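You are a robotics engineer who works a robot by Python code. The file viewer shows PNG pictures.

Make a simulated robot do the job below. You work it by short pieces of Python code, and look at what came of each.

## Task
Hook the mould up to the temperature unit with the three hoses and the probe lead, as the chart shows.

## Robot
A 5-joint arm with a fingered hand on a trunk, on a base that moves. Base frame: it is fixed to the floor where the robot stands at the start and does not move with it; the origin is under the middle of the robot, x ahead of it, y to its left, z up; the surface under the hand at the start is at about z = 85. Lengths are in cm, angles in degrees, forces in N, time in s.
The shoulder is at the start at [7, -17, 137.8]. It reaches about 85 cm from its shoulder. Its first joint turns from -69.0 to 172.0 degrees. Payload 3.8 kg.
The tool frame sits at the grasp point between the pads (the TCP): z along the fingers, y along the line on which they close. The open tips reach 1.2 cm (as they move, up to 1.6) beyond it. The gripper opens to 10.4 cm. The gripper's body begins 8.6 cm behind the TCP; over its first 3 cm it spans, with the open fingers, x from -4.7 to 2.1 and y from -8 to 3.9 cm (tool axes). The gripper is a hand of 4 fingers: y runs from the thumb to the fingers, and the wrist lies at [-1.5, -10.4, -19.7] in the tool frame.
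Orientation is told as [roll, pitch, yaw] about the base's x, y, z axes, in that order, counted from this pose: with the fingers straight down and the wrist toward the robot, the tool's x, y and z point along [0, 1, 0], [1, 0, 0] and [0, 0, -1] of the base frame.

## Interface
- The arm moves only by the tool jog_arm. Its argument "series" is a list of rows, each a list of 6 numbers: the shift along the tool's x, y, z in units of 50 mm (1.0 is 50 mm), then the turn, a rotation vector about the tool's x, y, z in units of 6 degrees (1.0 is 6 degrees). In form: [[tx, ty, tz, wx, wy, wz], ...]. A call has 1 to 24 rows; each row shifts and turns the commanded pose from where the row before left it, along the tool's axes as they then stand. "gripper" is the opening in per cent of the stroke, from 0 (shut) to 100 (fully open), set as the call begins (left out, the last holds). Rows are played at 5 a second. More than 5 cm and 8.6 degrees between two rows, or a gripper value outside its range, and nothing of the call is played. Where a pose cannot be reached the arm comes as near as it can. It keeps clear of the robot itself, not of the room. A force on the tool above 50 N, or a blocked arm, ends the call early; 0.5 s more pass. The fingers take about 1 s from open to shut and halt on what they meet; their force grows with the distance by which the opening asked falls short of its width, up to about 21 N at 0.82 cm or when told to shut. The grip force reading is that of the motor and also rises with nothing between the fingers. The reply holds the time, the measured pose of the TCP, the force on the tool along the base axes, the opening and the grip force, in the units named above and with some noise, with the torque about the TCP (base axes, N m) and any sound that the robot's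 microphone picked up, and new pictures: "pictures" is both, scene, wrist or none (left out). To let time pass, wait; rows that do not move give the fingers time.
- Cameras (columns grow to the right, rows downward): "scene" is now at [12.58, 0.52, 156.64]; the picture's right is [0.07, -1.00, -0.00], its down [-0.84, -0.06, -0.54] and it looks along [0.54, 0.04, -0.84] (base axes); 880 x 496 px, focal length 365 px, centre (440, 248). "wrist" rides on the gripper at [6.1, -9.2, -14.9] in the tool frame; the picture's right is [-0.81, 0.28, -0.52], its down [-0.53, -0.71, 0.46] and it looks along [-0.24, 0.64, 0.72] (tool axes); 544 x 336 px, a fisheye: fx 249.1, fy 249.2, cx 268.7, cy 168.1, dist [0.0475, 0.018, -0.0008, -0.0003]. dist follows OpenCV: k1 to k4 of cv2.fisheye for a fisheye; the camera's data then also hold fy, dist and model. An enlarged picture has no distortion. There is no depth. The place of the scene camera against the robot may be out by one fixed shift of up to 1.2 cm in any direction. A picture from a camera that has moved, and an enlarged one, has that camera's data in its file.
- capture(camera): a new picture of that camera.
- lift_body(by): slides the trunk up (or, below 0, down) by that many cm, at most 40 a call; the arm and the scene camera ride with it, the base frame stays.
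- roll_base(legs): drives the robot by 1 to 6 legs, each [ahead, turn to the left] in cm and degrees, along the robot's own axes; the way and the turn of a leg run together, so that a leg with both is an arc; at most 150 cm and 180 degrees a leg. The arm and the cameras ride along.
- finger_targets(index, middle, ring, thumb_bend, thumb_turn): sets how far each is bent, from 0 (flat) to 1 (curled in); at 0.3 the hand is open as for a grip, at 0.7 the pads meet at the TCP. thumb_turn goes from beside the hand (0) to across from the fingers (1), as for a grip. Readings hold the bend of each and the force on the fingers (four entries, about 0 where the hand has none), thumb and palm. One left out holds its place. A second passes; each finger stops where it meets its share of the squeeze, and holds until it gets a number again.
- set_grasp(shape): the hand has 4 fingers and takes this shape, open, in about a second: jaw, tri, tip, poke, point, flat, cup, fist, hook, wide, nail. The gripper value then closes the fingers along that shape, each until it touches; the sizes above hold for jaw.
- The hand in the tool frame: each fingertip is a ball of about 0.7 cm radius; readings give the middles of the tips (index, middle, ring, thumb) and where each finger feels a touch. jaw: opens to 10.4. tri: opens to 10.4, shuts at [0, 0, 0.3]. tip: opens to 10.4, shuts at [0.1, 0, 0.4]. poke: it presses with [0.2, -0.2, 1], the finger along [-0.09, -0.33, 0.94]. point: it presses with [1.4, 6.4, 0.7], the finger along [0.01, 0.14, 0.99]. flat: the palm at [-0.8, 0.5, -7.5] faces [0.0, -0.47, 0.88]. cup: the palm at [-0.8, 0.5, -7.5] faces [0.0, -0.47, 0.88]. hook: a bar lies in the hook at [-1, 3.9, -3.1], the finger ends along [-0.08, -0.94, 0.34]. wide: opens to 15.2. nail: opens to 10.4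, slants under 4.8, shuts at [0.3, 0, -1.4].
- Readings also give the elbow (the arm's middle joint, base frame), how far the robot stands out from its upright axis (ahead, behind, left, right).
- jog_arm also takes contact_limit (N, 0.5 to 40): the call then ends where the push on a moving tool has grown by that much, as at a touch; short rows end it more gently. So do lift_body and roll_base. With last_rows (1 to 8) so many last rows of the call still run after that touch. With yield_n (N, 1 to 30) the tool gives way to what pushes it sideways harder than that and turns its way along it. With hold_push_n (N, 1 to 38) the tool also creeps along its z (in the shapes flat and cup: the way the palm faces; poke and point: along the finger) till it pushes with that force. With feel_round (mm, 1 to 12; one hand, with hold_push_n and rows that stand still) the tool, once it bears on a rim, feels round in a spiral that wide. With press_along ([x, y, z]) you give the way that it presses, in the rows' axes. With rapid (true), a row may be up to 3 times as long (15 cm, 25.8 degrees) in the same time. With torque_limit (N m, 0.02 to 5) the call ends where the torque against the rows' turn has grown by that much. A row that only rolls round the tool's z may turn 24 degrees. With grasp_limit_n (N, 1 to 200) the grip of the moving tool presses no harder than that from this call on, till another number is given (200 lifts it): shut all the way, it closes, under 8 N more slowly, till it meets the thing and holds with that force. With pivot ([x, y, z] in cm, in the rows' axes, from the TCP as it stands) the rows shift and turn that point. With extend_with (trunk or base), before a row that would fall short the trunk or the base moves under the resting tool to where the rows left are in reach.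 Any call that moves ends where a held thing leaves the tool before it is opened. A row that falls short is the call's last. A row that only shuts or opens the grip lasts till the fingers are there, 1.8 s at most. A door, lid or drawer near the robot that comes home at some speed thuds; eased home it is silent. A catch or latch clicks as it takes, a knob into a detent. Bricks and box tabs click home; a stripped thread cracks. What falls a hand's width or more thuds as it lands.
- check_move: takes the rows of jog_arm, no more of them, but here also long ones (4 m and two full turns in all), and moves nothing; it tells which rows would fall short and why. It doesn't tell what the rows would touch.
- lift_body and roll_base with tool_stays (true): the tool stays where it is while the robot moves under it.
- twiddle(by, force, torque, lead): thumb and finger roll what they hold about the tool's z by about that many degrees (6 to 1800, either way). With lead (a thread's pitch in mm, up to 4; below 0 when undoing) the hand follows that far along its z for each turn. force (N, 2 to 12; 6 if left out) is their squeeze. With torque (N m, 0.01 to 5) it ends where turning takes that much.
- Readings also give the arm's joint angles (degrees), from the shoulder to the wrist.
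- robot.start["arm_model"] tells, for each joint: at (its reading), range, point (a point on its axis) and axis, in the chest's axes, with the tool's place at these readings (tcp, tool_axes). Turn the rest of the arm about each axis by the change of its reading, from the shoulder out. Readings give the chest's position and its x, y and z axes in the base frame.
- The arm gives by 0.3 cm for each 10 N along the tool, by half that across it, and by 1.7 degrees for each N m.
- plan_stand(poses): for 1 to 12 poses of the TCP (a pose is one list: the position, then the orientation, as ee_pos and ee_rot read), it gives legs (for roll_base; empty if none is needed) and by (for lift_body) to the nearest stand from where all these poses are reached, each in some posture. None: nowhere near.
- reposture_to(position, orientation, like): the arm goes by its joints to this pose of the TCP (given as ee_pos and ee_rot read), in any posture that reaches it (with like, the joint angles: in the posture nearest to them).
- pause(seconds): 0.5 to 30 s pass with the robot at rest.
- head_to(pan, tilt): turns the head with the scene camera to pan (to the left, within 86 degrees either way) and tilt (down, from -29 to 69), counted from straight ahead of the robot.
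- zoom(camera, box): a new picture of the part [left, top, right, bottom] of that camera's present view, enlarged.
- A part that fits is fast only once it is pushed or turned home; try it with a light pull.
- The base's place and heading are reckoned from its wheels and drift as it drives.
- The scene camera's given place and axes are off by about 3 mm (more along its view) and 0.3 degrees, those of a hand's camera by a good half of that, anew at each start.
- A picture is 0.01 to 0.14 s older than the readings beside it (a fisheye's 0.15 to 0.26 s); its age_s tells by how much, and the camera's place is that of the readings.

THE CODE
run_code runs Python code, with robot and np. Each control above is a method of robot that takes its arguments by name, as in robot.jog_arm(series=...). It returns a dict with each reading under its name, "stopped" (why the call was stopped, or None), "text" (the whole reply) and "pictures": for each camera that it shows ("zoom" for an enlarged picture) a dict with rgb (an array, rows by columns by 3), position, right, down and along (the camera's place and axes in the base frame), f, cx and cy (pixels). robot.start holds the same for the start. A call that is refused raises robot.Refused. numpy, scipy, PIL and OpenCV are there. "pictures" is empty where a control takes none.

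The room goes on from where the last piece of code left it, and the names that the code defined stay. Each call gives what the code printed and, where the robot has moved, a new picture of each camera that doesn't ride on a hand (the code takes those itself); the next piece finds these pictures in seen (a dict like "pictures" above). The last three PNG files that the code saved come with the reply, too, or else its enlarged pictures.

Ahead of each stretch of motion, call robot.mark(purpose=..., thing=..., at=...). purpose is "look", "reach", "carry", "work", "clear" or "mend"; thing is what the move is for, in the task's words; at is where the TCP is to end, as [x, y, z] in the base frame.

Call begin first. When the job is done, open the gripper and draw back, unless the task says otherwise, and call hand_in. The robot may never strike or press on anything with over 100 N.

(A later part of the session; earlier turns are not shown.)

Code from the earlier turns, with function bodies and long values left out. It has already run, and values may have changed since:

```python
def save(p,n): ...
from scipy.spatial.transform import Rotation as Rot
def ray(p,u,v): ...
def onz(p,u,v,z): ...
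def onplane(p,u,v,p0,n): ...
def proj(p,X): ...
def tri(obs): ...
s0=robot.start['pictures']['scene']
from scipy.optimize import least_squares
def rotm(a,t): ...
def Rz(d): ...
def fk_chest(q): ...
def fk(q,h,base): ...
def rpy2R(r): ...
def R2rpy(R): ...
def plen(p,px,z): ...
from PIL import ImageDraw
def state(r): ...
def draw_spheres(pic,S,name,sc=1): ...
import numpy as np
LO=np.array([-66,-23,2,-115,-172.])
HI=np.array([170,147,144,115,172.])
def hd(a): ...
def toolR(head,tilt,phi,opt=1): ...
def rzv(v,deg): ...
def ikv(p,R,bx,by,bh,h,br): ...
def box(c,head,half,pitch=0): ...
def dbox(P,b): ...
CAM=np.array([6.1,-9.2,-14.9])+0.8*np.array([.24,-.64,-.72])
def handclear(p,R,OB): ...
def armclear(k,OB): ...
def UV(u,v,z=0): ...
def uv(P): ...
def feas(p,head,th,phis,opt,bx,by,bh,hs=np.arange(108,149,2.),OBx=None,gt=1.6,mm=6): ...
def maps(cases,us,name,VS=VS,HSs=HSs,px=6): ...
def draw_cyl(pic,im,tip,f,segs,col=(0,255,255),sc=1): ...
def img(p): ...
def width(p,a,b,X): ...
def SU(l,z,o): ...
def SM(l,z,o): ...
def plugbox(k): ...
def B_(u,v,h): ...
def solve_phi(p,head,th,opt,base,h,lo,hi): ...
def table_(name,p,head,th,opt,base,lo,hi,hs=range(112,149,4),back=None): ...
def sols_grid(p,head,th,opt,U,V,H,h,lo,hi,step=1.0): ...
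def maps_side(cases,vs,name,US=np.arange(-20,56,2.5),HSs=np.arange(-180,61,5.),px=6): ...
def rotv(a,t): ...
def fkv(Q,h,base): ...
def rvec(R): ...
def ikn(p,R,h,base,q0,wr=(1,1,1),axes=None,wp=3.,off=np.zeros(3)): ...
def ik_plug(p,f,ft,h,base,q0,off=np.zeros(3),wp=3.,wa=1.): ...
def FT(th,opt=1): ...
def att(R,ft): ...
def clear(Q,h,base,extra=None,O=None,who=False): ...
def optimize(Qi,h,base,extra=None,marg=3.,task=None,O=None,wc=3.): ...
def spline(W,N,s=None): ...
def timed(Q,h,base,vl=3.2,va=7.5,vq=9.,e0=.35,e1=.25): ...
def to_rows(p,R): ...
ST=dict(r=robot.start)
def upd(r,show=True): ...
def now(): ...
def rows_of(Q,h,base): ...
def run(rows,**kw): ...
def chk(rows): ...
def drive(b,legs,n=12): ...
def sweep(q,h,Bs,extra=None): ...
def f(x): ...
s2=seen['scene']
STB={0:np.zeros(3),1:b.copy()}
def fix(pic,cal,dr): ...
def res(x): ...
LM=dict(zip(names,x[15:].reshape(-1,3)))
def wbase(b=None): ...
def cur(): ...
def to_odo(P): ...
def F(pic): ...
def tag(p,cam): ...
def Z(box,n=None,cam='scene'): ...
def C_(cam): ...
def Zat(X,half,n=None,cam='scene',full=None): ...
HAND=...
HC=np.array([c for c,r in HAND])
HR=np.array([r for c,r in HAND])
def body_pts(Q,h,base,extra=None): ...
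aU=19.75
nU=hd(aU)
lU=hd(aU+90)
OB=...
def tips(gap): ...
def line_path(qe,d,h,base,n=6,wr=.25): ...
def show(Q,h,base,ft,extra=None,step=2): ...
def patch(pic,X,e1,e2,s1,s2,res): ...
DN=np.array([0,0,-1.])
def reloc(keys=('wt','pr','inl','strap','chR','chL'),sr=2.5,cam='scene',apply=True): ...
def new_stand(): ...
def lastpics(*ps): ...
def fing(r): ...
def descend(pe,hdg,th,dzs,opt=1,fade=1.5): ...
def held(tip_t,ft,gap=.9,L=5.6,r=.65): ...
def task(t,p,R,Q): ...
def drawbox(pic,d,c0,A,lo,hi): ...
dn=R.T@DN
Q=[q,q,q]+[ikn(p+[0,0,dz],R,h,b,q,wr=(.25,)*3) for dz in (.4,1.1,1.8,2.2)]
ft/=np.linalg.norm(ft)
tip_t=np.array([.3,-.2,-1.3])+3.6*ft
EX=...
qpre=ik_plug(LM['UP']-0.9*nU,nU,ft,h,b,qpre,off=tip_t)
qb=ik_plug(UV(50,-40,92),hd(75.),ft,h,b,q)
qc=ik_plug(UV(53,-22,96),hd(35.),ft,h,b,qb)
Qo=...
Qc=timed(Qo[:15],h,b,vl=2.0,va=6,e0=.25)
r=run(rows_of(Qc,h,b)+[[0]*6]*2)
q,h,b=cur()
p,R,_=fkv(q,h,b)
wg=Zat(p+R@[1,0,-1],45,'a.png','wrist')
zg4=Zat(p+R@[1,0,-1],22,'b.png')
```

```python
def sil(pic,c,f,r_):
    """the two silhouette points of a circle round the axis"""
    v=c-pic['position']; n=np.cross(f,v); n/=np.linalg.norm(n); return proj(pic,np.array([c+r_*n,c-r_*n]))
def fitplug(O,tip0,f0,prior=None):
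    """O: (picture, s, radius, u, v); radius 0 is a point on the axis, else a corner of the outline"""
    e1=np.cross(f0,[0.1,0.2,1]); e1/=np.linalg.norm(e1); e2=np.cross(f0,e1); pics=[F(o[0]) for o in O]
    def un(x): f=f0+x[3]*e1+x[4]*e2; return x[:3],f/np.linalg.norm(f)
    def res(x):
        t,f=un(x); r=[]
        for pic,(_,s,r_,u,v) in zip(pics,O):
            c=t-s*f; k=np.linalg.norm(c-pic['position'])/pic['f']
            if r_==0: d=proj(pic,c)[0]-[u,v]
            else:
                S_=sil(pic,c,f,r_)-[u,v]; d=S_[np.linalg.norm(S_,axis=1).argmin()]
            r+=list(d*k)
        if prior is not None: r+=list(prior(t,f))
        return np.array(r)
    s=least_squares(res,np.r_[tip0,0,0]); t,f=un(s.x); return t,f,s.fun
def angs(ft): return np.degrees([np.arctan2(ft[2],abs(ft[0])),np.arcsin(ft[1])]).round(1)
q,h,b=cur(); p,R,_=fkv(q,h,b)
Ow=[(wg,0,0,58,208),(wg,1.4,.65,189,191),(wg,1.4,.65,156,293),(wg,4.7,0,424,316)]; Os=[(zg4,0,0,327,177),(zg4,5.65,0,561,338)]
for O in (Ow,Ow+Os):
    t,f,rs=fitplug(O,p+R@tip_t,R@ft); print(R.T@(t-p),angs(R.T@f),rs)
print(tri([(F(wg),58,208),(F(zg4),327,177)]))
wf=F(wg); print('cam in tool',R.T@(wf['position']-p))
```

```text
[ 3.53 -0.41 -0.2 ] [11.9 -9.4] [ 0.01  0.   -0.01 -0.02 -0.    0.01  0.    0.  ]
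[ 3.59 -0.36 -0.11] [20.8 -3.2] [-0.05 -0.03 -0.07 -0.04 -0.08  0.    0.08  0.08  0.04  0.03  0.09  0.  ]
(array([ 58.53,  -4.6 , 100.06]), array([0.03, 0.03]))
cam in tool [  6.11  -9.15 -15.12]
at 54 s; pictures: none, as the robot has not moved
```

```python
tip_t=R.T@(t-p); ft=R.T@f
EX=(np.array([[.3,1.2,-1.4],[.3,-1.4,-1.5],[0.2,-3,-1.8],tip_t-.2*ft,tip_t-2*ft,tip_t-4.2*ft]),np.array([.75,.75,1,.25,.65,.65]))
qpre=ik_plug(LM['UP']-0.9*nU,nU,ft,h,b,qpre,off=tip_t); print(clear(qpre,h,b,EX,who=True))
qc=ik_plug(UV(53,-14,96),hd(35.),ft,h,b,q)
Qo=optimize(spline([q,qc,qpre],16,[0,.5,1]),h,b,EX,marg=2.5,task=lambda t,p,R,Q: np.r_[5*(R@ft)[:,2],10*t*((R@ft)@lU)])
Qc=timed(Qo,h,b,vl=2.2,va=6,e0=.3,e1=.12); show(Qc,h,b,ft,EX,3); print(len(Qc))
assert clear(Qc,h,b,EX).min()>0.7
r=run(rows_of(Qc,h,b)+[[0]*6]*3); fing(r)
q,h,b=cur(); p,R,_=fkv(q,h,b); print(p+R@tip_t-LM['UP'],att(R,ft))
wg=Zat(LM['UP']-1.5*nU,40,'a.png','wrist'); zg4=Zat(LM['UP']-1.5*nU,20,'b.png')
```

```text
{'table': (1.5, (12,)), 'mould': (4.2, (20,)), 'strap': (4.6, (21,)), 'plateL': (1.6, (0,)), 'unit': (2.1, (17,)), 'gauge': (2.9, (5,)), 'chart': (2.2, (0,)), 'foot': (1.9, (12,))}
0 [  5.  17. 110. -92.  88.] [57.3 -7.6 98.4] [70.1  1.9 16.8] 3.4
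3 [  7.  14. 107. -94.  99.] [56.9 -6.  97.6] [58.8  3.6 23.2] 3.8
6 [ 10.  11. 102. -95. 115.] [56.3 -3.7 96.6] [42.8  3.6 31.8] 3.2
9 [ 13.   6.  96. -95. 131.] [55.4 -0.1 95.6] [27.1  1.4 40.1] 2.7
12 [ 19.   1.  86. -89. 140.] [53.9  5.9 94.2] [19.3 -1.2 47.5] 2.6
15 [ 24.  -4.  74. -81. 142.] [52.1 11.9 92.9] [19.9 -2.4 52. ] 2.5
18 [ 30.  -7.  59. -69. 143.] [50.2 17.3 91. ] [20.4 -2.4 56.1] 2.3
21 [ 32.  -8.  52. -60. 144.] [49.8 19.8 90.1] [19.7  0.  59.7] 1.5
{'table': (1.5, (21, 12)), 'mould': (4.2, (11, 24)), 'strap': (4.6, (21, 21)), 'plateL': (1.6, (21, 0)), 'plateR': (2.5, (10, 24)), 'unit': (2.1, (21, 17)), 'gauge': (2.6, (18, 5)), 'chart': (2.2, (21, 0)), 'foot': (1.9, (21, 12))}
22
t 58.9 stop None pos [50.13, 20.38, 89.96] rot [14.9, 59.5, -76.3] F [0.8, -0.7, -0.9] gap 0.45 gf 8.0 q [ 31.4  -8.4  51.8 -60.1 144.2] base [  6.64 -30.4   53.76] h 141.6
    ['mean force: [0.21, -0.04, -0.27]', 'touch: [[0.14, 0.44, -1.16], -, -, [0.22, -0.82, -1.16]]', "joints allow a turn about the tool's z of: [0.0, 0.0]"]
   tips [[0.35, 1.03, -1.15], [-0.83, -0.22, -5.79], [-2.6, -0.39, -6.66], [0.15, -1.28, -1.54]] ff [8.4, 0.1, 0.0, 0.1, 7.4, 0.0] bend [0.74, 1.0, 1.0, 0.5, 1.0]
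[-1.   -0.49 -0.2 ] [19.8 -0.3 59.4]
at 59 s; pictures: scene, a.png, b.png
```

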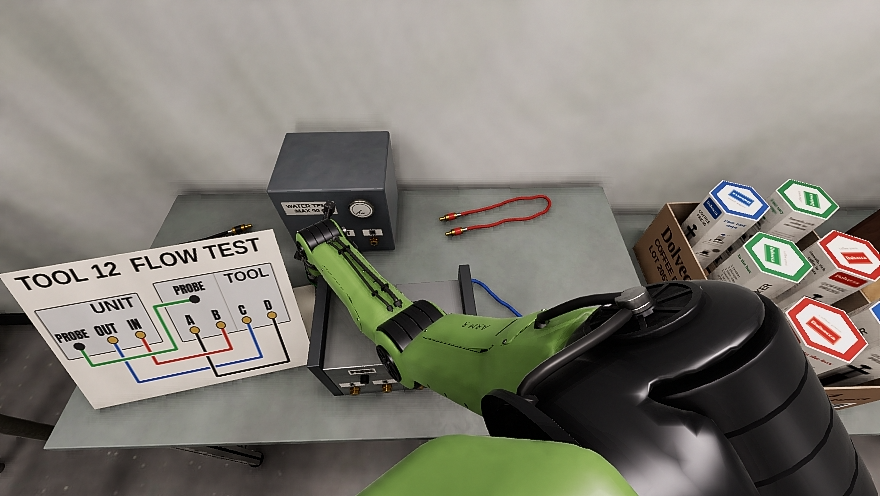

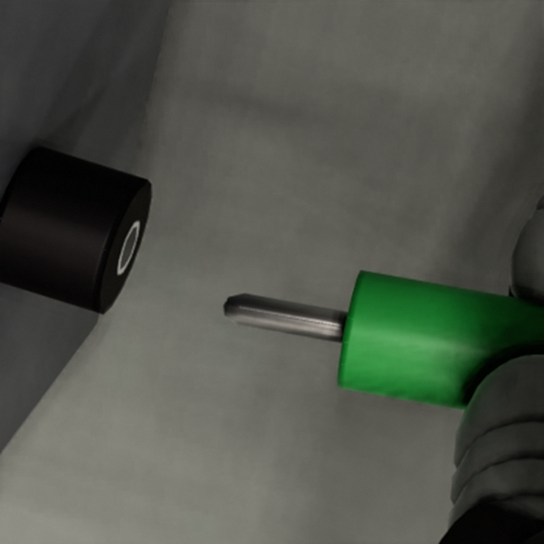

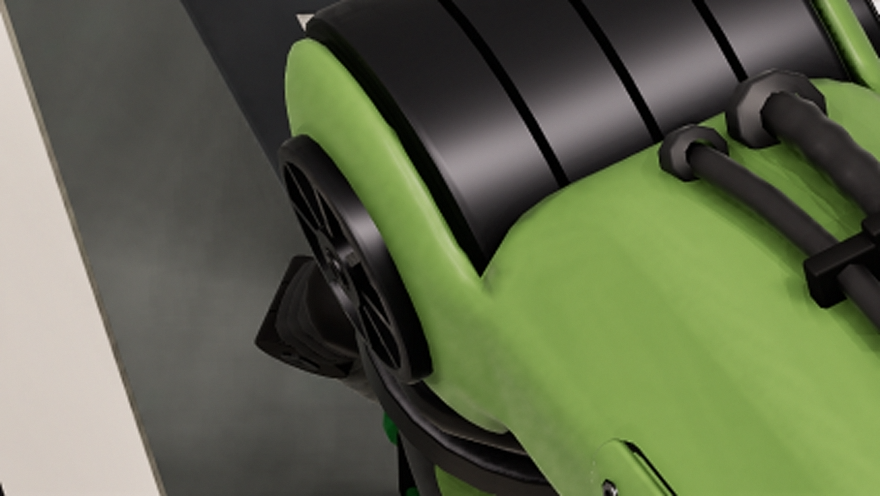

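```python
q,h,b=cur(); p,R,k=fkv(q,h,b); r=ST['r']
Ow=[(wg,0,0,223,306),(wg,1.4,.65,361,271),(wg,1.4,.65,338,386)]
mid=p+R@np.array([.22,-.17,-1.2])
for w_ in (.3,1):
    t,f,rs=fitplug(Ow,p+R@tip_t,R@ft,prior=lambda t,f: w_*np.cross(mid-t,f)); print(R.T@(t-p),angs(R.T@f),rs,'along',np.dot(t-mid,f),'world',t-LM['UP'],f)
print('socket predicted',proj(F(wg),LM['UP']),'seen',(129,248),'old tip predicted',proj(F(wg),p+R@tip_t), wg['f']/np.linalg.norm(t-F(wg)['position']))
# head geometry from the two known head poses
print(s0['position'],Rz(-STB[1][2])@(s2['position']-np.r_[STB[1][:2],141.54]))
n=ikv(p,R,*b,h,0)['n']
def wristdist(o,X):
    P=X+(o-X)*np.linspace(.03,.6,300)[:,None]; d=P-k['W']; a=d@n; rad=np.linalg.norm(d-a[:,None]*n,axis=1)
    cyl=np.hypot(np.maximum(np.abs(a)-3.9,0),np.maximum(rad-3.2,0))+np.minimum(np.maximum(np.abs(a)-3.9,rad-3.2),0)
    hs=(np.linalg.norm(P[:,None]-(p+HC@R.T)[None,1:],axis=2)-HR[1:]).min()
    return cyl.min().round(1),hs.round(1),dbox(P,OB['chart']).min().round(1)
for pan in (-35,-20,-5,10,25):
    o=np.r_[b[:2],h+19.2]+Rz(b[2])@(np.array([0.,0,0])+12.4*hd(pan)); print(pan,o,wristdist(o,LM['UP']),wristdist(o,t))
```

```text
[ 3.43 -0.86  0.69] [28.9 -8.2] [ 0.01  0.01 -0.01 -0.04  0.01  0.01  0.01 -0.02  0.05] along 3.781390623882565 world [-1.17  0.45 -0.18] [ 0.87  0.49 -0.  ]
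[ 3.42 -0.88  0.7 ] [ 30.2 -10.2] [ 0.    0.04 -0.04 -0.07  0.04 -0.02  0.01 -0.02  0.04] along 3.786549916984014 world [-1.18  0.47 -0.17] [0.85 0.52 0.02]
socket predicted [[150.48 223.49]] seen (129, 248) old tip predicted [[257.37 236.88]] 88.89880209395366
[ 12.58   0.52 156.64] [11.47 -4.68 19.28]
-35 [ 17.38 -26.76 160.8 ] (np.float64(-2.8), np.float64(-1.8), np.float64(5.5)) (np.float64(-2.0), np.float64(-1.6), np.float64(4.6))
-20 [ 15.99 -23.84 160.8 ] (np.float64(-2.2), np.float64(-1.4), np.float64(4.8)) (np.float64(-1.4), np.float64(-1.0), np.float64(3.9))
-5 [ 13.89 -21.38 160.8 ] (np.float64(-1.5), np.float64(-1.0), np.float64(4.0)) (np.float64(-0.7), np.float64(-0.5), np.float64(3.2))
10 [ 11.22 -19.54 160.8 ] (np.float64(-0.9), np.float64(-0.6), np.float64(3.3)) (np.float64(-0.1), np.float64(-0.1), np.float64(2.5))
25 [  8.17 -18.46 160.8 ] (np.float64(-0.3), np.float64(-0.4), np.float64(2.7)) (np.float64(0.5), np.float64(-0.3), np.float64(1.9))
at 59 s; pictures: none, as the robot has not moved
```

```python
wfull=C_('wrist'); im=img(wfull).resize((1088,672)); d=ImageDraw.Draw(im)
for n_ in ('prTL','prBR','wtBL','wtBR','OUT','UP','IN'):
    u,v=proj(F(wfull),LM[n_])[0]*2; d.ellipse([u-3,v-3,u+3,v+3],outline=(255,0,0))
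im.save('a.png')
wl=Zat(LM['UP']+[0,0,1.5],55,'b.png','wrist')
wo=Zat(LM['OUT']+[0,0,1.5],55,'c.png','wrist')
```

```text
at 59 s; pictures: a.png, b.png, c.png
```

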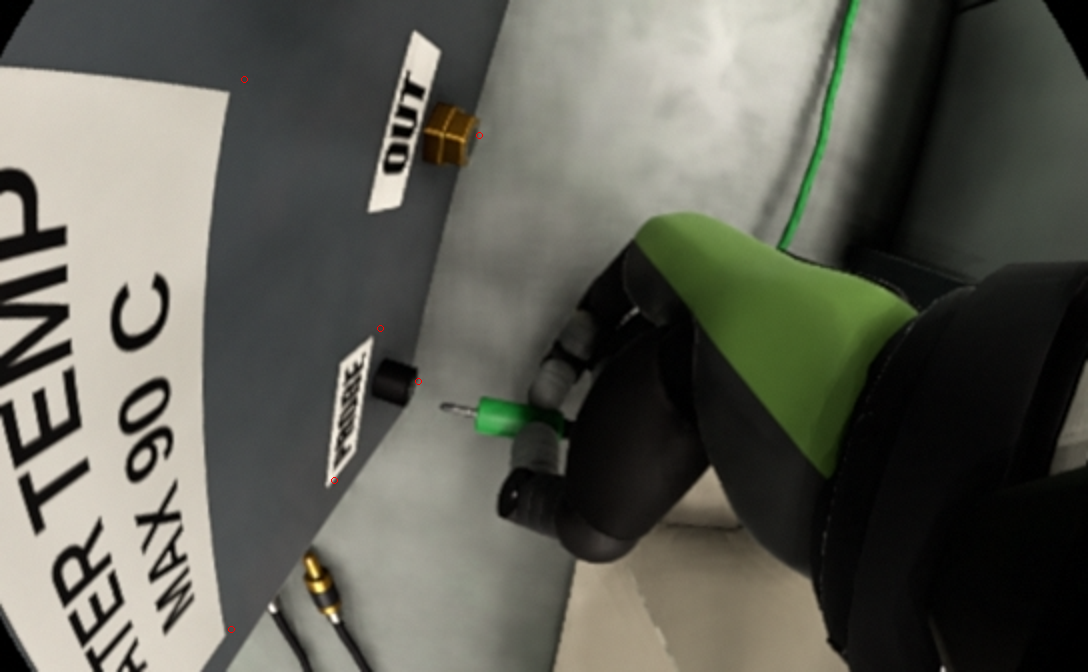

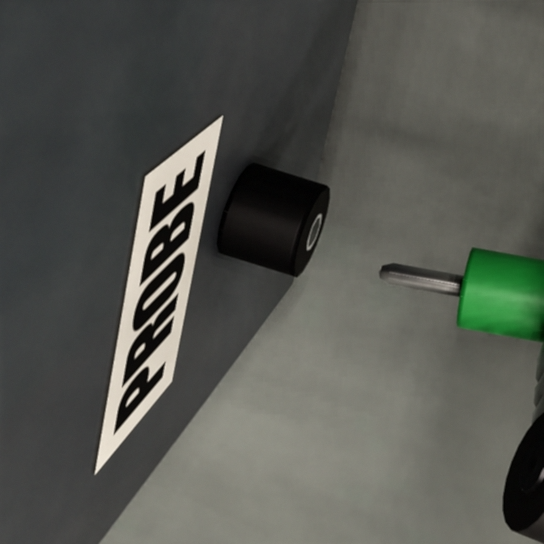

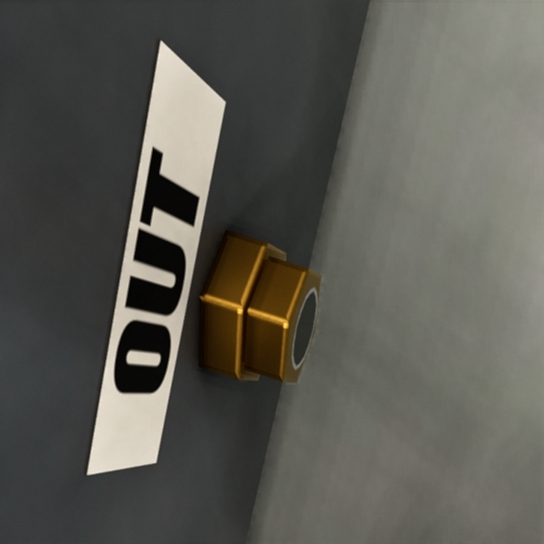

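```python
prTR=np.r_[LM['prBR'][:2],LM['prTL'][2]]; prBL=np.r_[LM['prTL'][:2],LM['prBR'][2]]; dO=LM['OUT']-LM['UP']
PN=[(wl,LM['prTL'],95,474),(wl,LM['prBR'],223,115),(wl,prTR,145,176),(wl,prBL,172,381),(wl,LM['UP'],314,231),(wg,LM['UP'],129,248),(wo,LM['OUT'],306,328),
    (wo,LM['prTL']+dO,87,474),(wo,LM['prBR']+dO,225,101),(wo,prTR+dO,161,40),(wo,prBL+dO,156,463),(wfull,LM['wtBR'],114.5,46),(wfull,LM['wtBL'],113,316)]
def pnp(PN,c,wr=.1):
    pics=[F(o[0]) for o in PN]
    def f(x):
        Rr=Rot.from_rotvec(np.radians(x[3:])).as_matrix()
        return np.r_[np.concatenate([(proj(pc,Rr@(X-c)+c+x[:3])[0]-[u,v])*np.linalg.norm(X-pc['position'])/pc['f'] for pc,(_,X,u,v) in zip(pics,PN)]),wr*x[3:]]
    s=least_squares(f,np.zeros(6),loss='soft_l1',f_scale=.04); return s.x,s.fun
x,rs=pnp(PN,LM['UP']); print(x,rs.round(2))
dW=x[:3]; Sx=LM['UP']+dW; print('shift along,left,up',dW@nU,dW@lU,dW[2])
# finger contact midpoint and plug
mid=p+R@np.array([.2,-.18,-1.2])
t,f,rs=fitplug(Ow,p+R@tip_t,R@ft,prior=lambda t,f: .5*np.cross(mid-t,f)); tip_t=R.T@(t-p); ft=R.T@f
print(tip_t,angs(ft),'tip-socket',(t-Sx)@nU,(t-Sx)@lU,(t-Sx)[2],'mid-socket',(mid-Sx)@nU,(mid-Sx)@lU,(mid-Sx)[2])
OBs={k_:(v[0]+dW,v[1],v[2]) for k_,v in OB.items()}
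for yaw in (0,4,8):
  for d in (-.3,1.4):
    x=ik_plug(Sx+d*nU,hd(aU+yaw),ft,h,b,q,off=tip_t); print(yaw,d,x,att(fkv(x,h,b)[1],ft),{k_:v for k_,v in clear(x,h,b,O=OBs,who=True).items() if v[0]<3})
```

```text
[ 0.05  0.28  0.16  0.26 -0.09 -0.13] [ 0.01  0.02  0.01 -0.02 -0.03  0.02  0.06 -0.07 -0.   -0.01 -0.01 -0.02 -0.02  0.02  0.02 -0.02  0.01  0.05 -0.04  0.    0.06 -0.05  0.    0.01 -0.06  0.15
  0.03 -0.01 -0.01]
shift along,left,up 0.14264846315313895 0.24507645037550385 0.1612277243339936
[ 3.43 -0.87  0.69] [29.4 -8.9] tip-socket -1.089643726923054 0.5804212815779795 -0.33892046918388985 mid-socket -4.809200429470431 -0.20015517147306533 -0.4172686307952205
0 -0.3 [ 30.1   -8.73  53.06 -56.   155.08] [19.8 -0.  64.7] {'table': (1.3, (12,)), 'plateL': (0.5, (0,)), 'gauge': (2.8, (5,)), 'chart': (2.5, (0,)), 'foot': (1.5, (12,))}
0 1.4 [ 34.09  -7.77  46.79 -54.51 155.16] [19.8  0.  63.5] {'table': (1.4, (12,)), 'plateL': (1.7, (0,)), 'unit': (2.2, (5,)), 'gauge': (1.4, (5,)), 'chart': (2.4, (0,)), 'foot': (2.6, (12,))}
4 -0.3 [ 31.05  -8.31  52.45 -58.5  150.79] [23.8 -0.  62.1] {'table': (1.4, (12,)), 'plateL': (1.2, (0,)), 'gauge': (2.4, (5,)), 'chart': (2.6, (0,)), 'foot': (2.0, (12,))}
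4 1.4 [ 35.05  -7.37  46.02 -56.74 150.81] [23.8  0.  60.8] {'table': (1.5, (12,)), 'plateL': (2.4, (0,)), 'unit': (1.6, (5,)), 'gauge': (1.2, (5,)), 'chart': (2.5, (0,))}
8 -0.3 [ 31.92  -7.9   51.8  -60.52 146.48] [27.8  0.  59.6] {'table': (1.5, (12,)), 'plateL': (1.8, (0,)), 'unit': (2.6, (5,)), 'gauge': (2.2, (5,)), 'chart': (2.7, (0,)), 'foot': (2.5, (12,))}
8 1.4 [ 35.93  -6.98  45.23 -58.52 146.46] [27.8  0.  58.5] {'table': (1.6, (12,)), 'unit': (1.0, (5,)), 'gauge': (1.4, (5,)), 'chart': (2.7, (0,))}
at 59 s; pictures: none, as the robot has not moved
```

```python
def plugline(tip1,f1,tip_t,ft,ws):
    q,h,b=cur(); p,R,_=fkv(q,h,b); t0=p+R@tip_t; f0=R@ft; Q=[q]
    for w in ws:
        f=f0+(f1-f0)*min(w,1); Q.append(ik_plug(t0+(tip1-t0)*w,f/np.linalg.norm(f),ft,h,b,Q[-1],off=tip_t))
    return np.array(Q)
robot.mark(purpose='work',thing='probe lead',at=to_odo(LM['UP']-2*nU))
Q=plugline(Sx-.35*nU,hd(aU+2),tip_t,ft,[.12,.35,.62,.86,1]); print(clear(Q,h,b,O=OBs,who=True))
r=run(rows_of(Q,h,b)+[[0]*6]*3); fing(r)
q,h,b=cur(); p,R,_=fkv(q,h,b); print(p+R@tip_t-Sx,att(R,ft))
wg=Zat(Sx-1.3*nU,40,'a.png','wrist'); im=img(wg); draw_cyl(F(wg),im,p+R@tip_t,R@ft,[(0,.05),(1.4,.65),(4.55,.65)]); draw_cyl(F(wg),im,Sx,nU,[(0,.25),(1.5,.05),(3,.05),(4.5,.05)],col=(255,0,0)); im.save('a.png')
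```

```text
{'table': (1.2, (0, 12)), 'mould': (3.6, (5, 0)), 'strap': (3.8, (5, 15)), 'plateL': (0.8, (5, 0)), 'unit': (3.2, (0, 5)), 'gauge': (2.6, (4, 5)), 'chart': (2.4, (0, 0)), 'foot': (1.7, (5, 12))}
t 60.6 stop None pos [50.9, 20.5, 90.51] rot [11.7, 63.8, -87.1] F [-0.8, -0.1, -0.6] gap 0.43 gf 9.1 q [ 30.4  -8.5  53.3 -57.2 152.8] base [  6.64 -30.41  53.76] h 141.6
    ['mean force: [0.53, 0.03, -0.36]', 'touch: [[0.2, 0.38, -1.0], -, -, [0.3, -0.78, -1.1]]', "joints allow a turn about the tool's z of: [0.0, 0.0]"]
   tips [[0.39, 0.94, -1.21], [-0.83, -0.22, -5.79], [-2.6, -0.39, -6.66], [0.15, -1.28, -1.54]] ff [9.3, 0.0, 0.1, 0.1, 8.4, 0.1] bend [0.74, 1.0, 1.0, 0.5, 1.0]
[-0.19 -0.07  0.23] [21.8  0.4 63.7]
at 61 s; pictures: scene, a.png
```

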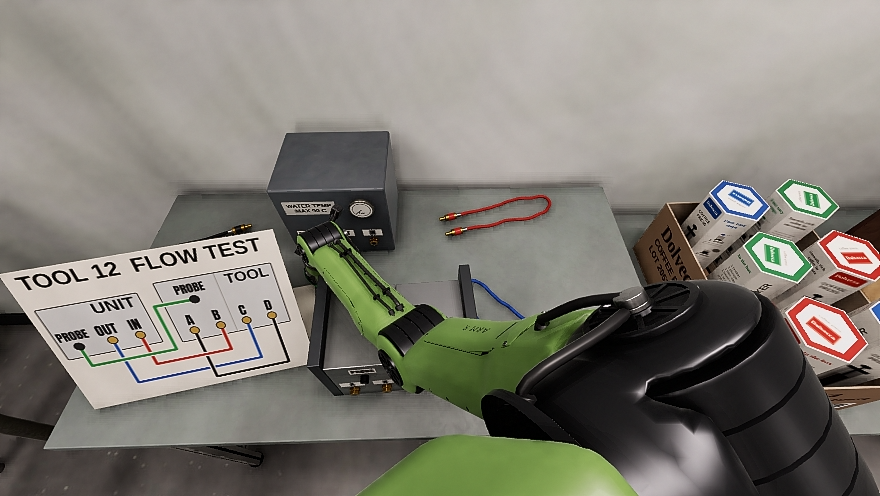

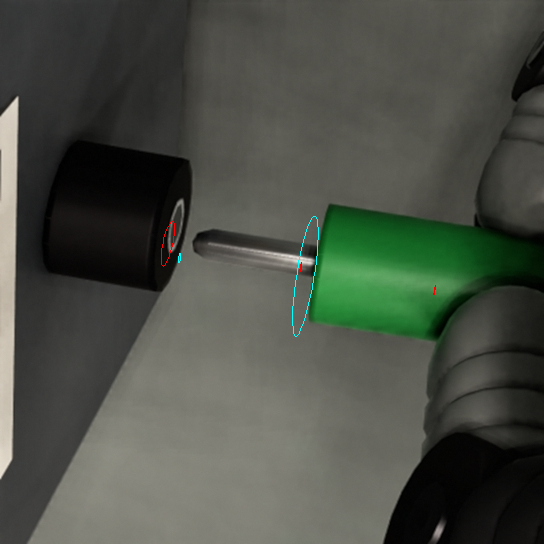

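```python
from scipy.ndimage import map_coordinates, gaussian_filter
def edgefit(pic,c0,f,r0,ss,chan=None,half=.28,fixf=True):
    """fit a cylinder's two outlines: gives the axis point (at radius r0), and the outline's half angle"""
    P=F(pic); I=gaussian_filter(np.asarray(pic['rgb']).astype(float),(1,1,0)); out=[]
    for s in ss:
        c=c0-s*f; v=c-P['position']; n=np.cross(f,v); n/=np.linalg.norm(n); e=[]
        for sg in (1,-1):
            a=sg*np.linspace(r0-half,r0+half,121); px=proj(P,c+a[:,None]*n)
            pr=np.stack([map_coordinates(I[...,j],[px[:,1]-.5,px[:,0]-.5],order=1) for j in range(3)],1)
            g=np.linalg.norm(np.gradient(pr,axis=0),axis=1) if chan is None else np.abs(np.gradient(pr@np.array(chan,float)))
            i=g.argmax(); w=np.where(np.abs(np.arange(121)-i)<9,np.maximum(g-.5*g[i],0),0); e.append((a*w).sum()/w.sum())
        D=np.linalg.norm(np.cross(v,f)); out.append([s,(e[0]+e[1])/2,(e[0]-e[1])/2,D])
    return np.array(out),n
wz=Zat(Sx-.6*nU,34,'a.png','wrist')
P=F(wz); o,d=ray(F(wg),177,227); Sv=o+d*np.dot(Sx-o,d)
o,d=ray(F(wg),193,241); tv=o+d*np.dot(p+R@tip_t-o,d)
es,n=edgefit(wz,Sv,nU,.75,[-.3,-.5,-.7,-.9]); print(es.round(3))
ep,n2=edgefit(wz,tv,R@ft,.65,[1.55,1.8,2.05,2.3],chan=[-1,2,-1]); print(ep.round(3))
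print('n',n@lU,n[2],'view',d@nU,d@lU,d[2],'tip-socket',(tv-Sv)@nU,(tv-Sv)@lU,(tv-Sv)[2])
PN=[(wz,LM['UP'],*proj(P,Sv)[0])]
wl=Zat(Sx+[0,0,1.5],55,'b.png','wrist')
```

```text
[[-0.3  -0.01  0.74 17.94]
 [-0.5  -0.01  0.75 17.94]
 [-0.7  -0.01  0.75 17.94]
 [-0.9  -0.01  0.75 17.94]]
[[ 1.55  0.05  0.64 17.7 ]
 [ 1.8   0.06  0.64 17.7 ]
 [ 2.05  0.06  0.64 17.7 ]
 [ 2.3   0.06  0.64 17.7 ]]
n 0.8329091521859258 0.5534097435037827 view 0.1993364828972455 0.5477832423090743 -0.8125259909882969 tip-socket -0.2432362852438088 -0.0012224880437142727 0.2177238172684639
at 61 s; pictures: a.png, b.png
```

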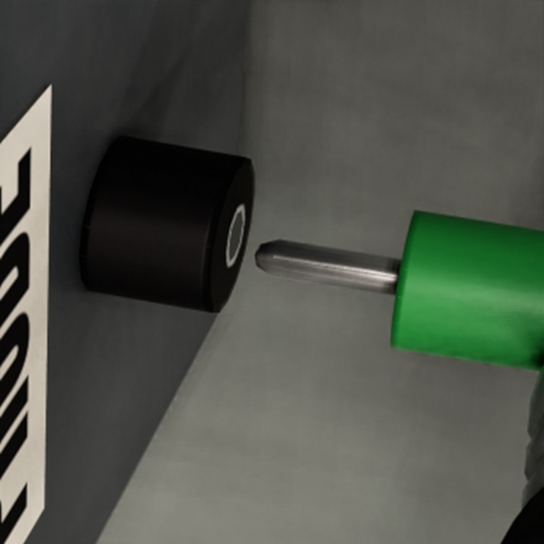

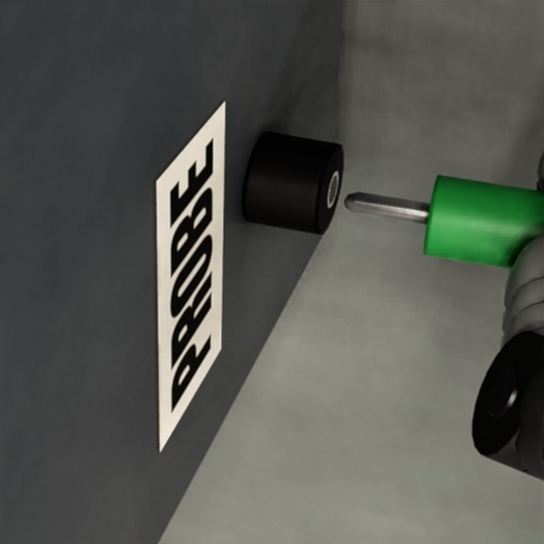

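```python
np.set_printoptions(precision=3)
print(es,ep,sep='\n')
Ds=es[:,3].mean()*.75/es[:,2].mean(); Dp=ep[:,3].mean()*.65/ep[:,2].mean(); print(Ds,Dp)
PN=[(wl,LM['prTL'],160,452),(wl,LM['prBR'],225,100),(wl,prTR,157,180),(wl,prBL,221,348),(wl,LM['UP'],333,190)]
x,rs=pnp(PN,LM['UP'],wr=.5); print(x,rs, np.linalg.norm(np.cross(LM['UP']+x[:3]-F(wl)['position'],nU)))
```

```text
[[-0.3   -0.011  0.745 17.937]
 [-0.5   -0.011  0.746 17.937]
 [-0.7   -0.011  0.746 17.937]
 [-0.9   -0.011  0.746 17.937]]
[[ 1.55   0.049  0.643 17.705]
 [ 1.8    0.055  0.642 17.705]
 [ 2.05   0.059  0.642 17.705]
 [ 2.3    0.063  0.643 17.705]]
18.03711960711433 17.92244927621268
[ 0.076  0.022  0.144  0.017  0.006 -0.011] [ 0.007  0.02   0.002  0.001 -0.05   0.058  0.054 -0.061 -0.012 -0.022  0.009  0.003 -0.006] 17.79984347687752
at 61 s; pictures: none, as the robot has not moved
```

```python
def tipmoves(ds,tip_t,ft,f1=None):
    """rows that move the plug's tip by the given offsets from where it is, keeping (or easing to) its direction"""
    q,h,b=cur(); p,R,_=fkv(q,h,b); t0=p+R@tip_t; f0=R@ft; Q=[q]
    for i,d in enumerate(ds):
        f=f0 if f1 is None else f0+(f1-f0)*min(1,(i+1)/3)
        Q.append(ik_plug(t0+d,f/np.linalg.norm(f),ft,h,b,Q[-1],off=tip_t))
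    return rows_of(np.array(Q),h,b)
def tipnow():
    q,h,b=cur(); p,R,_=fkv(q,h,b); return p+R@tip_t
t0=tipnow(); c=-0.05*lU+np.array([0,0,-.2])
ds=[c*.6,c,c+.06*nU]+[c+s*nU for s in np.arange(.16,2.0,.12)]
r=run(tipmoves(ds,tip_t,ft),contact_limit=7); fing(r); d=tipnow()-t0; print('moved',d@nU,d@lU,d[2],'F along',np.dot(r['force'],nU))
wz=Zat(Sx-1*nU,40,'a.png','wrist')
```

```text
t 64.6 stop stopped in row 17: the force on the tool changed by as much as was asked; the commanded pose now lies on the row's line, as far along as the tool got pos [52.18, 21.01, 90.19] rot [13.2, 62.7, -86.0] F [-1.8, -2.2, 2.7] gap 0.46 gf 9.8 q [ 33.6  -7.6  47.7 -55.3 152.8] base [  6.54  -30.54   53.757] h 141.67
    ['touch: [[0.1, 0.38, -0.87], -, -, [0.32, -0.78, -1.04]]', "joints allow a turn about the tool's z of: [0.0, 0.0]", "stopped in row 17: the force on the tool changed by as much as was asked; the commanded pose now lies on the row's line, as far along as the tool got"]
   tips [[0.39, 0.94, -1.21], [-0.83, -0.22, -5.79], [-2.6, -0.39, -6.66], [0.1, -1.29, -1.52]] ff [9.7, 0.0, 0.0, 0.0, 10.8, 0.0] bend [0.74, 1.0, 1.0, 0.5, 1.0]
moved 1.3002089141915611 -0.21925737377931262 -0.18863874329153418 F along -2.4375336070687865
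at 65 s; pictures: scene, a.png
```

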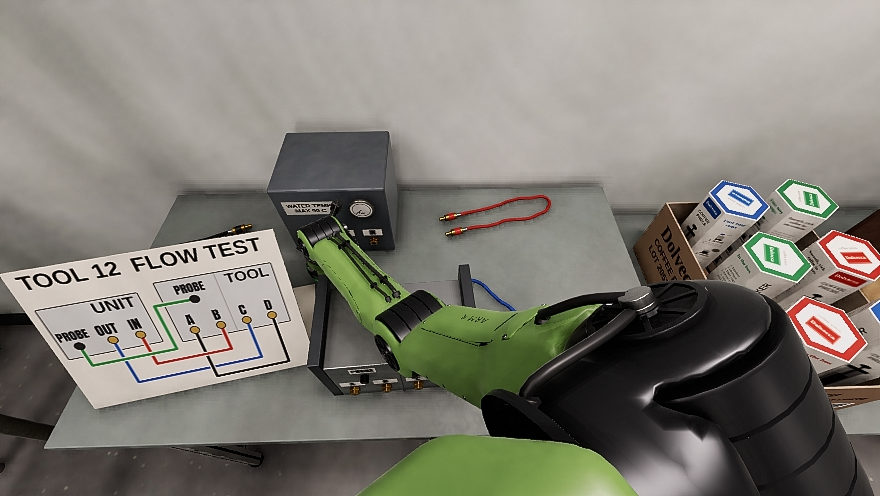

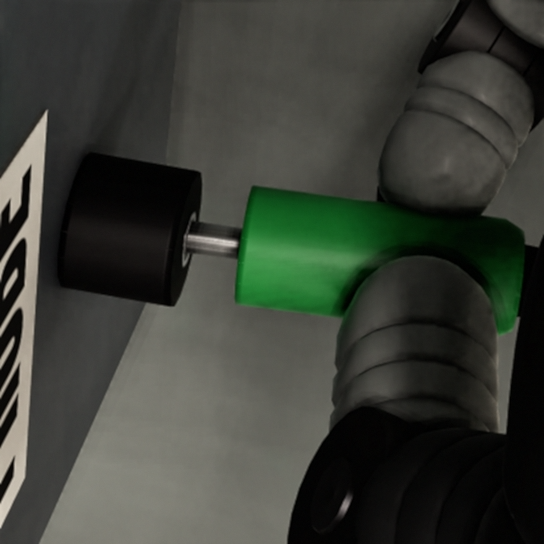

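```python
t0=tipnow(); c=-0.04*lU+np.array([0,0,.1])
ds=[c*.6,c+.05*nU]+[c+s*nU for s in np.arange(.15,1.3,.1)]
r=run(tipmoves(ds,tip_t,ft),contact_limit=12,grasp_limit_n=15); fing(r); d=tipnow()-t0; print('moved',d@nU,d@lU,d[2],'F along',np.dot(r['force'],nU))
wz=Zat(Sx-1*nU,40,'a.png','wrist')
```

```text
t 67.8 stop None pos [53.08, 21.28, 90.4] rot [13.4, 61.6, -85.8] F [-9.5, -3.4, 3.8] gap 0.37 gf 14.8 q [ 36.4  -7.   43.2 -54.3 152.8] base [  6.42  -30.56   53.765] h 141.68
    ['touch: [[0.08, 0.41, -0.88], -, -, [0.17, -0.76, -1.08]]', "joints allow a turn about the tool's z of: [0.0, 0.0]"]
   tips [[0.28, 0.92, -1.29], [-0.83, -0.22, -5.79], [-2.6, -0.39, -6.66], [0.04, -1.13, -1.6]] ff [13.4, 0.0, 0.1, 0.1, 16.4, 0.0] bend [0.74, 1.0, 1.0, 0.5, 1.0]
moved 0.9398870853837589 -0.011464361680550612 0.012872325711541066 F along -10.090088986146833
at 68 s; pictures: scene, a.png
```

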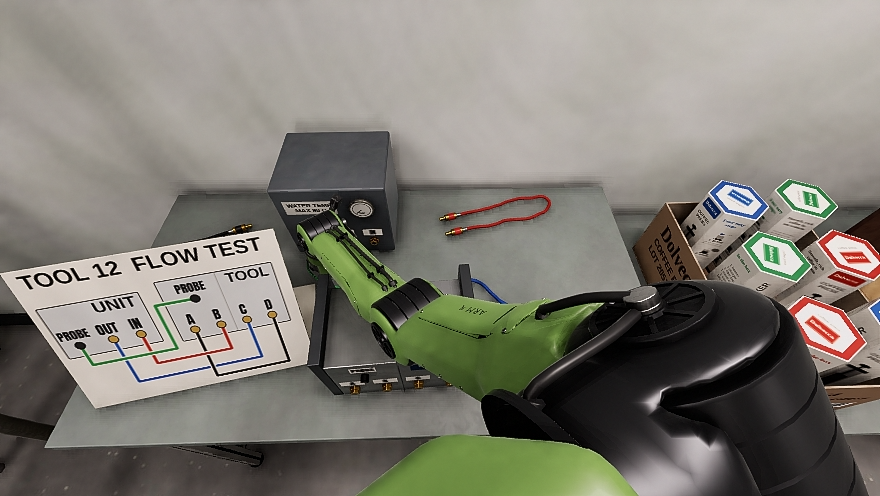

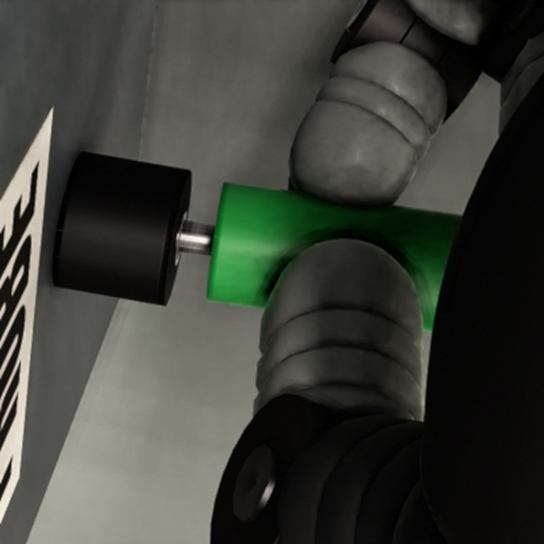

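```python
t0=tipnow(); c=np.array([0,0,.08])
ds=[c*.5,c,c]+[c+s*nU for s in (.1,.2,.3,.4,.4,.4)]
r=run(tipmoves(ds,tip_t,ft),contact_limit=10,grasp_limit_n=200); fing(r); d=tipnow()-t0; print('moved',d@nU,d@lU,d[2],'F along',np.dot(r['force'],nU),r['torque'])
wz=Zat(Sx-1*nU,40,'a.png','wrist')
```

```text
t 69.9 stop None pos [53.36, 21.29, 90.29] rot [13.3, 61.4, -85.8] F [-10.4, -3.5, 3.1] gap 0.34 gf 20.9 q [ 37.2  -6.9  42.1 -54.4 152.8] base [  6.41  -30.55   53.773] h 141.68
    ['mean force: [-10.32, -3.25, 2.72]', 'touch: [[0.01, 0.42, -0.79], -, -, [0.12, -0.72, -0.98]]', "joints allow a turn about the tool's z of: [0.0, 0.0]"]
   tips [[0.28, 0.92, -1.29], [-0.83, -0.22, -5.79], [-2.6, -0.39, -6.66], [0.04, -1.13, -1.6]] ff [19.5, 0.0, 0.0, 0.0, 21.8, 0.0] bend [0.74, 1.0, 1.0, 0.5, 1.0]
moved 0.20426845119477993 0.04941043258624462 0.05762526921859035 F along -10.970939071677899 [0.02, -0.12, -0.08]
at 70 s; pictures: scene, a.png
```

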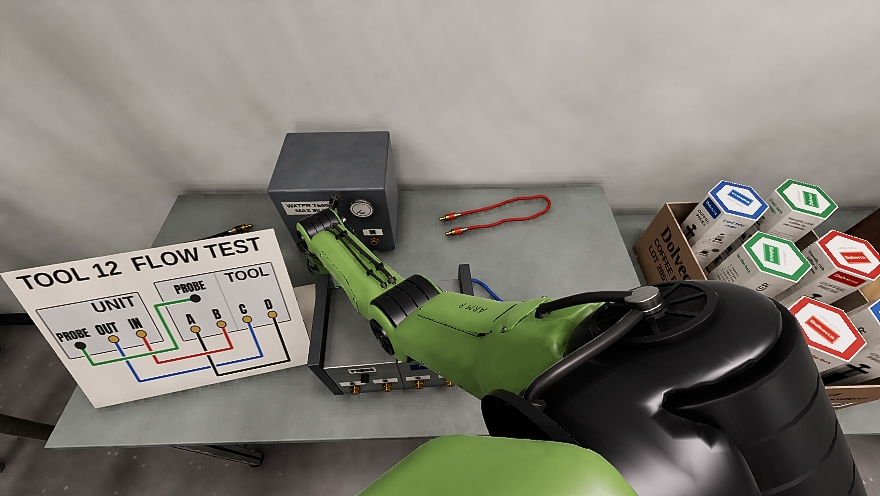

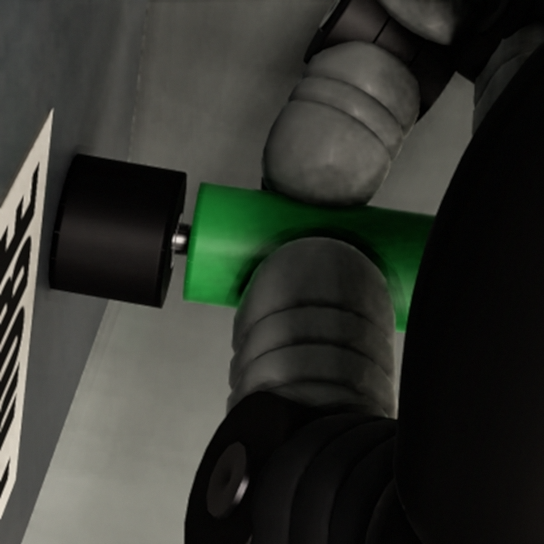

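```python
t0=tipnow(); c=np.array([0,0,.05])
ds=[c+s*nU for s in (.1,.2,.3,.38,.45,.5,.5,.5)]
r=run(tipmoves(ds,tip_t,ft),contact_limit=9); fing(r); d=tipnow()-t0; print('moved',d@nU,d@lU,d[2],'F along',np.dot(r['force'],nU),r['torque'])
wz=Zat(Sx-1*nU,40,'a.png','wrist'); print(clear(cur()[0],*cur()[1:],O=OBs,who=True))
```

```text
t 71.8 stop None pos [53.7, 21.46, 90.4] rot [13.4, 60.7, -85.5] F [-15.8, -5.7, 3.9] gap 0.35 gf 21.0 q [ 38.7  -6.6  39.4 -53.8 152.7] base [  6.24  -30.67   53.778] h 141.72
    ['mean force: [-15.9, -5.65, 4.12]', 'touch: [[-0.11, 0.47, -0.86], -, -, [0.0, -0.68, -1.15]]', "joints allow a turn about the tool's z of: [0.0, 0.0]", 'heard: snap']
   tips [[0.28, 0.92, -1.29], [-0.83, -0.22, -5.79], [-2.6, -0.39, -6.66], [-0.13, -1.11, -1.6]] ff [20.2, 0.2, 0.1, 0.0, 23.2, 0.1] bend [0.74, 1.0, 1.0, 0.5, 1.0]
moved 0.2273590737870397 -0.13938351522376663 -0.10636987310986967 F along -16.79670633366962 [0.05, -0.1, -0.09]
{'table': (1.5, (12,)), 'mould': (5.4, (14,)), 'plateL': (3.1, (0,)), 'unit': (0.7, (5,)), 'gauge': (0.7, (5,)), 'chart': (2.6, (0,)), 'foot': (3.8, (12,))}
at 72 s; pictures: scene, a.png
```

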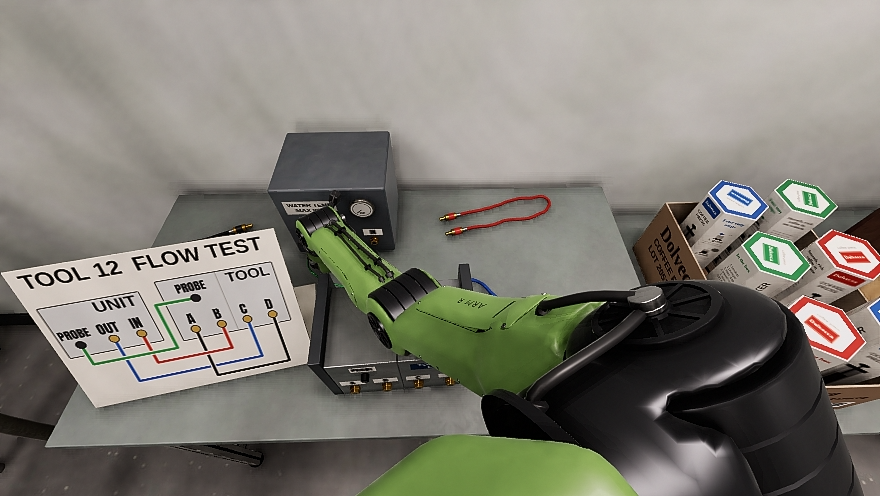

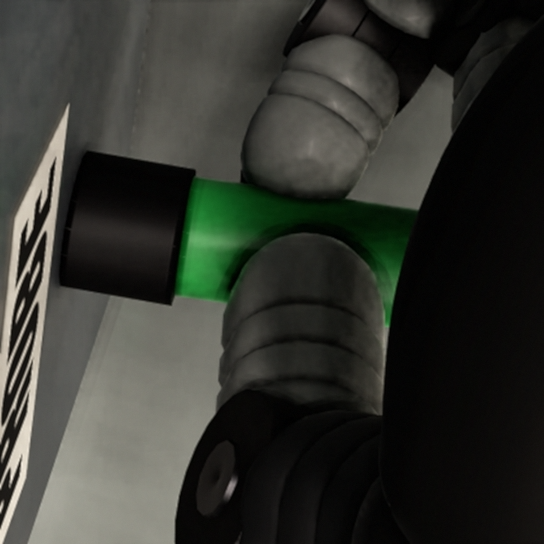

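```python
def mforce(r):
    for l in r['text'].split('\n'):
        if l.startswith('mean force'): return np.array(eval(l.split(':')[1]))
    return np.array(r['force'])
r=run(tipmoves([-s*nU+[0,0,.04] for s in (.2,.4,.55,.65,.65,.65,.65)],tip_t,ft)); Fa=mforce(r)@nU; print('F along',Fa)
if Fa<2:
    s=min(.3,(3-Fa)/28); r=run(tipmoves([-x*nU for x in (s/2,s,s,s,s)],tip_t,ft)); print('F along',mforce(r)@nU)
wz=Zat(Sx-1*nU,40,'a.png','wrist')
```

```text
t 73.3 stop None pos [53.57, 21.43, 90.47] rot [13.4, 61.3, -85.6] F [-5.5, -1.7, 3.0] gap 0.3 gf 20.8 q [ 37.5  -6.8  41.7 -54.3 152.6] base [  6.54  -30.52   53.749] h 141.68
    ['mean force: [-5.93, -2.03, 2.61]', 'touch: [[0.11, 0.46, -0.79], -, -, [0.04, -0.68, -1.0]]', "joints allow a turn about the tool's z of: [0.0, 0.0]"]
F along -6.267144708017031
t 74.4 stop None pos [53.46, 21.36, 90.37] rot [13.2, 61.4, -85.8] F [-1.3, -0.6, 0.5] gap 0.27 gf 21.1 q [ 36.9  -6.9  42.8 -54.8 152.6] base [  6.64  -30.45   53.752] h 141.68
    ['mean force: [-1.46, -0.88, 0.44]', 'touch: [[0.07, 0.45, -0.87], -, -, [0.07, -0.63, -1.08]]', "joints allow a turn about the tool's z of: [0.0, 0.0]"]
F along -1.6714836941172289
at 74 s; pictures: scene, a.png
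```

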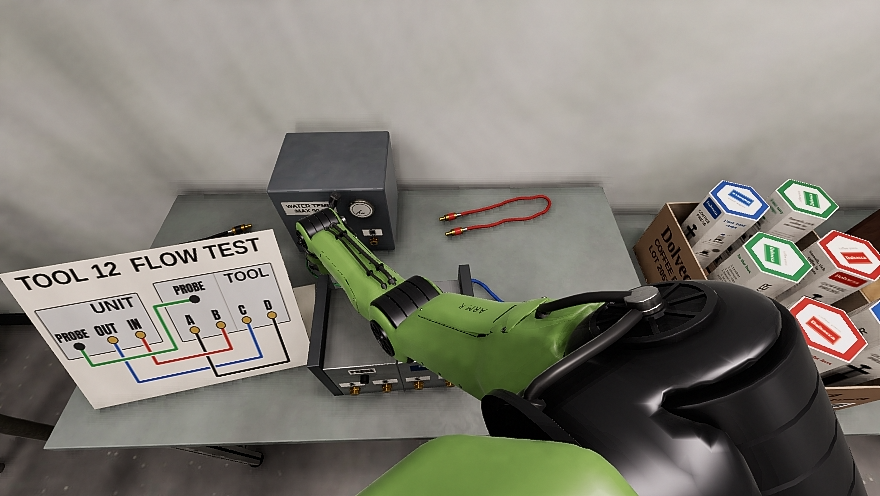

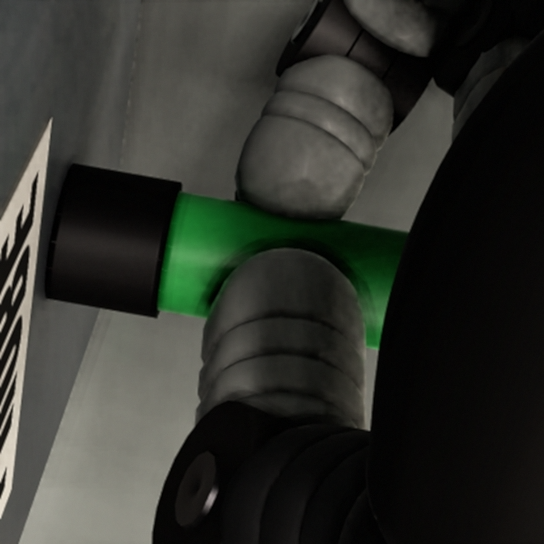

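```python
r=run(tipmoves([-x*nU for x in (.15,.3,.3,.3,.3)],tip_t,ft)); Fa=mforce(r)@nU; print('F along',Fa)
wz=Zat(Sx-1*nU,40,'a.png','wrist')
```

```text
t 75.5 stop None pos [53.34, 21.45, 90.43] rot [13.5, 61.9, -85.5] F [4.6, 1.3, 0.8] gap 0.24 gf 21.0 q [ 36.1  -7.1  44.2 -54.7 152.6] base [  6.75  -30.47   53.749] h 141.6
    ['mean force: [3.87, 0.87, 0.85]', 'touch: [[0.25, 0.37, -0.82], -, -, [0.15, -0.76, -1.0]]', "joints allow a turn about the tool's z of: [0.0, 0.0]"]
F along 3.936338723705049
at 76 s; pictures: scene, a.png
```

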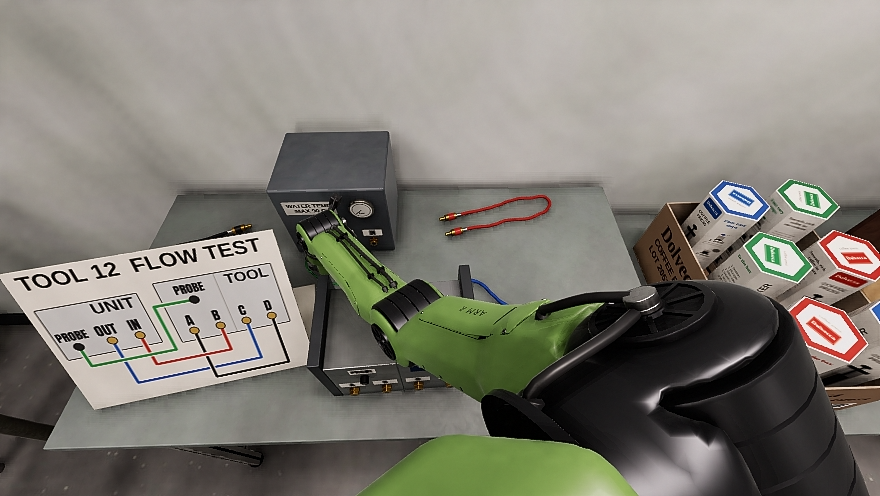

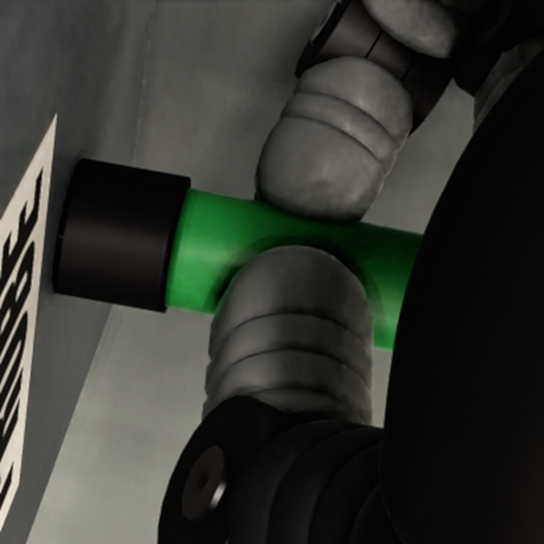

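```python
q,h,b=cur(); p,R,_=fkv(q,h,b); wf=F(wz); wfu=F(C_('wrist'))
CAMR=R.T@np.stack([wfu['right'],wfu['down'],wfu['along']],1); CAMP=R.T@(wfu['position']-p)
def wristpic(q,h,b):
    p,R,_=fkv(q,h,b); o=dict(wfu); o['position']=p+R@CAMP; o['right'],o['down'],o['along']=(R@CAMR).T; return o
OB['pUP']=box(LM['UP']-2.1*nU,aU,[2.1,.6,.6])
def f(x):
    return np.r_[0.04*(x-q)*[1,1,1,1,.4],(proj(wristpic(x,h,b),np.array([47,-36,85.5]))[0]-[185,150])*.03,2*np.maximum(6-clear(x,h,b,tips(3)),0),np.maximum(108-fkv(x,h,b)[0][2],0)]
for x0 in ([25,10,85,-100,60],[20,15,95,-100,20],[10,20,100,-70,70]):
    s=least_squares(f,np.array(x0,float),bounds=(LO+6,HI-6)); pp,RR,_=fkv(s.x,h,b); print(round(s.cost,1),s.x,pp,att(RR,FT(20)),proj(wristpic(s.x,h,b),np.array([[47,-36,85.5],[42,-45,85.5],[60,-22,85.5]])).round().tolist(),clear(s.x,h,b))
```

```text
9.8 [  64.301   39.244    8.    -109.      -9.14 ] [ 69.26  -30.683 107.768] [134.2 -17.   75.1] [[170.0, 184.0], [183.0, 220.0], [171.0, 85.0]] 9.007141683708983
9.8 [  64.301   39.244    8.    -109.      -9.139] [ 69.26  -30.684 107.768] [134.2 -17.   75.1] [[170.0, 184.0], [183.0, 220.0], [171.0, 85.0]] 9.00724304359682
9.8 [  64.301   39.243    8.    -109.      -9.145] [ 69.26  -30.683 107.768] [134.2 -17.   75.1] [[170.0, 184.0], [183.0, 220.0], [171.0, 85.0]] 9.007072868685
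at 76 s; pictures: none, as the robot has not moved
```

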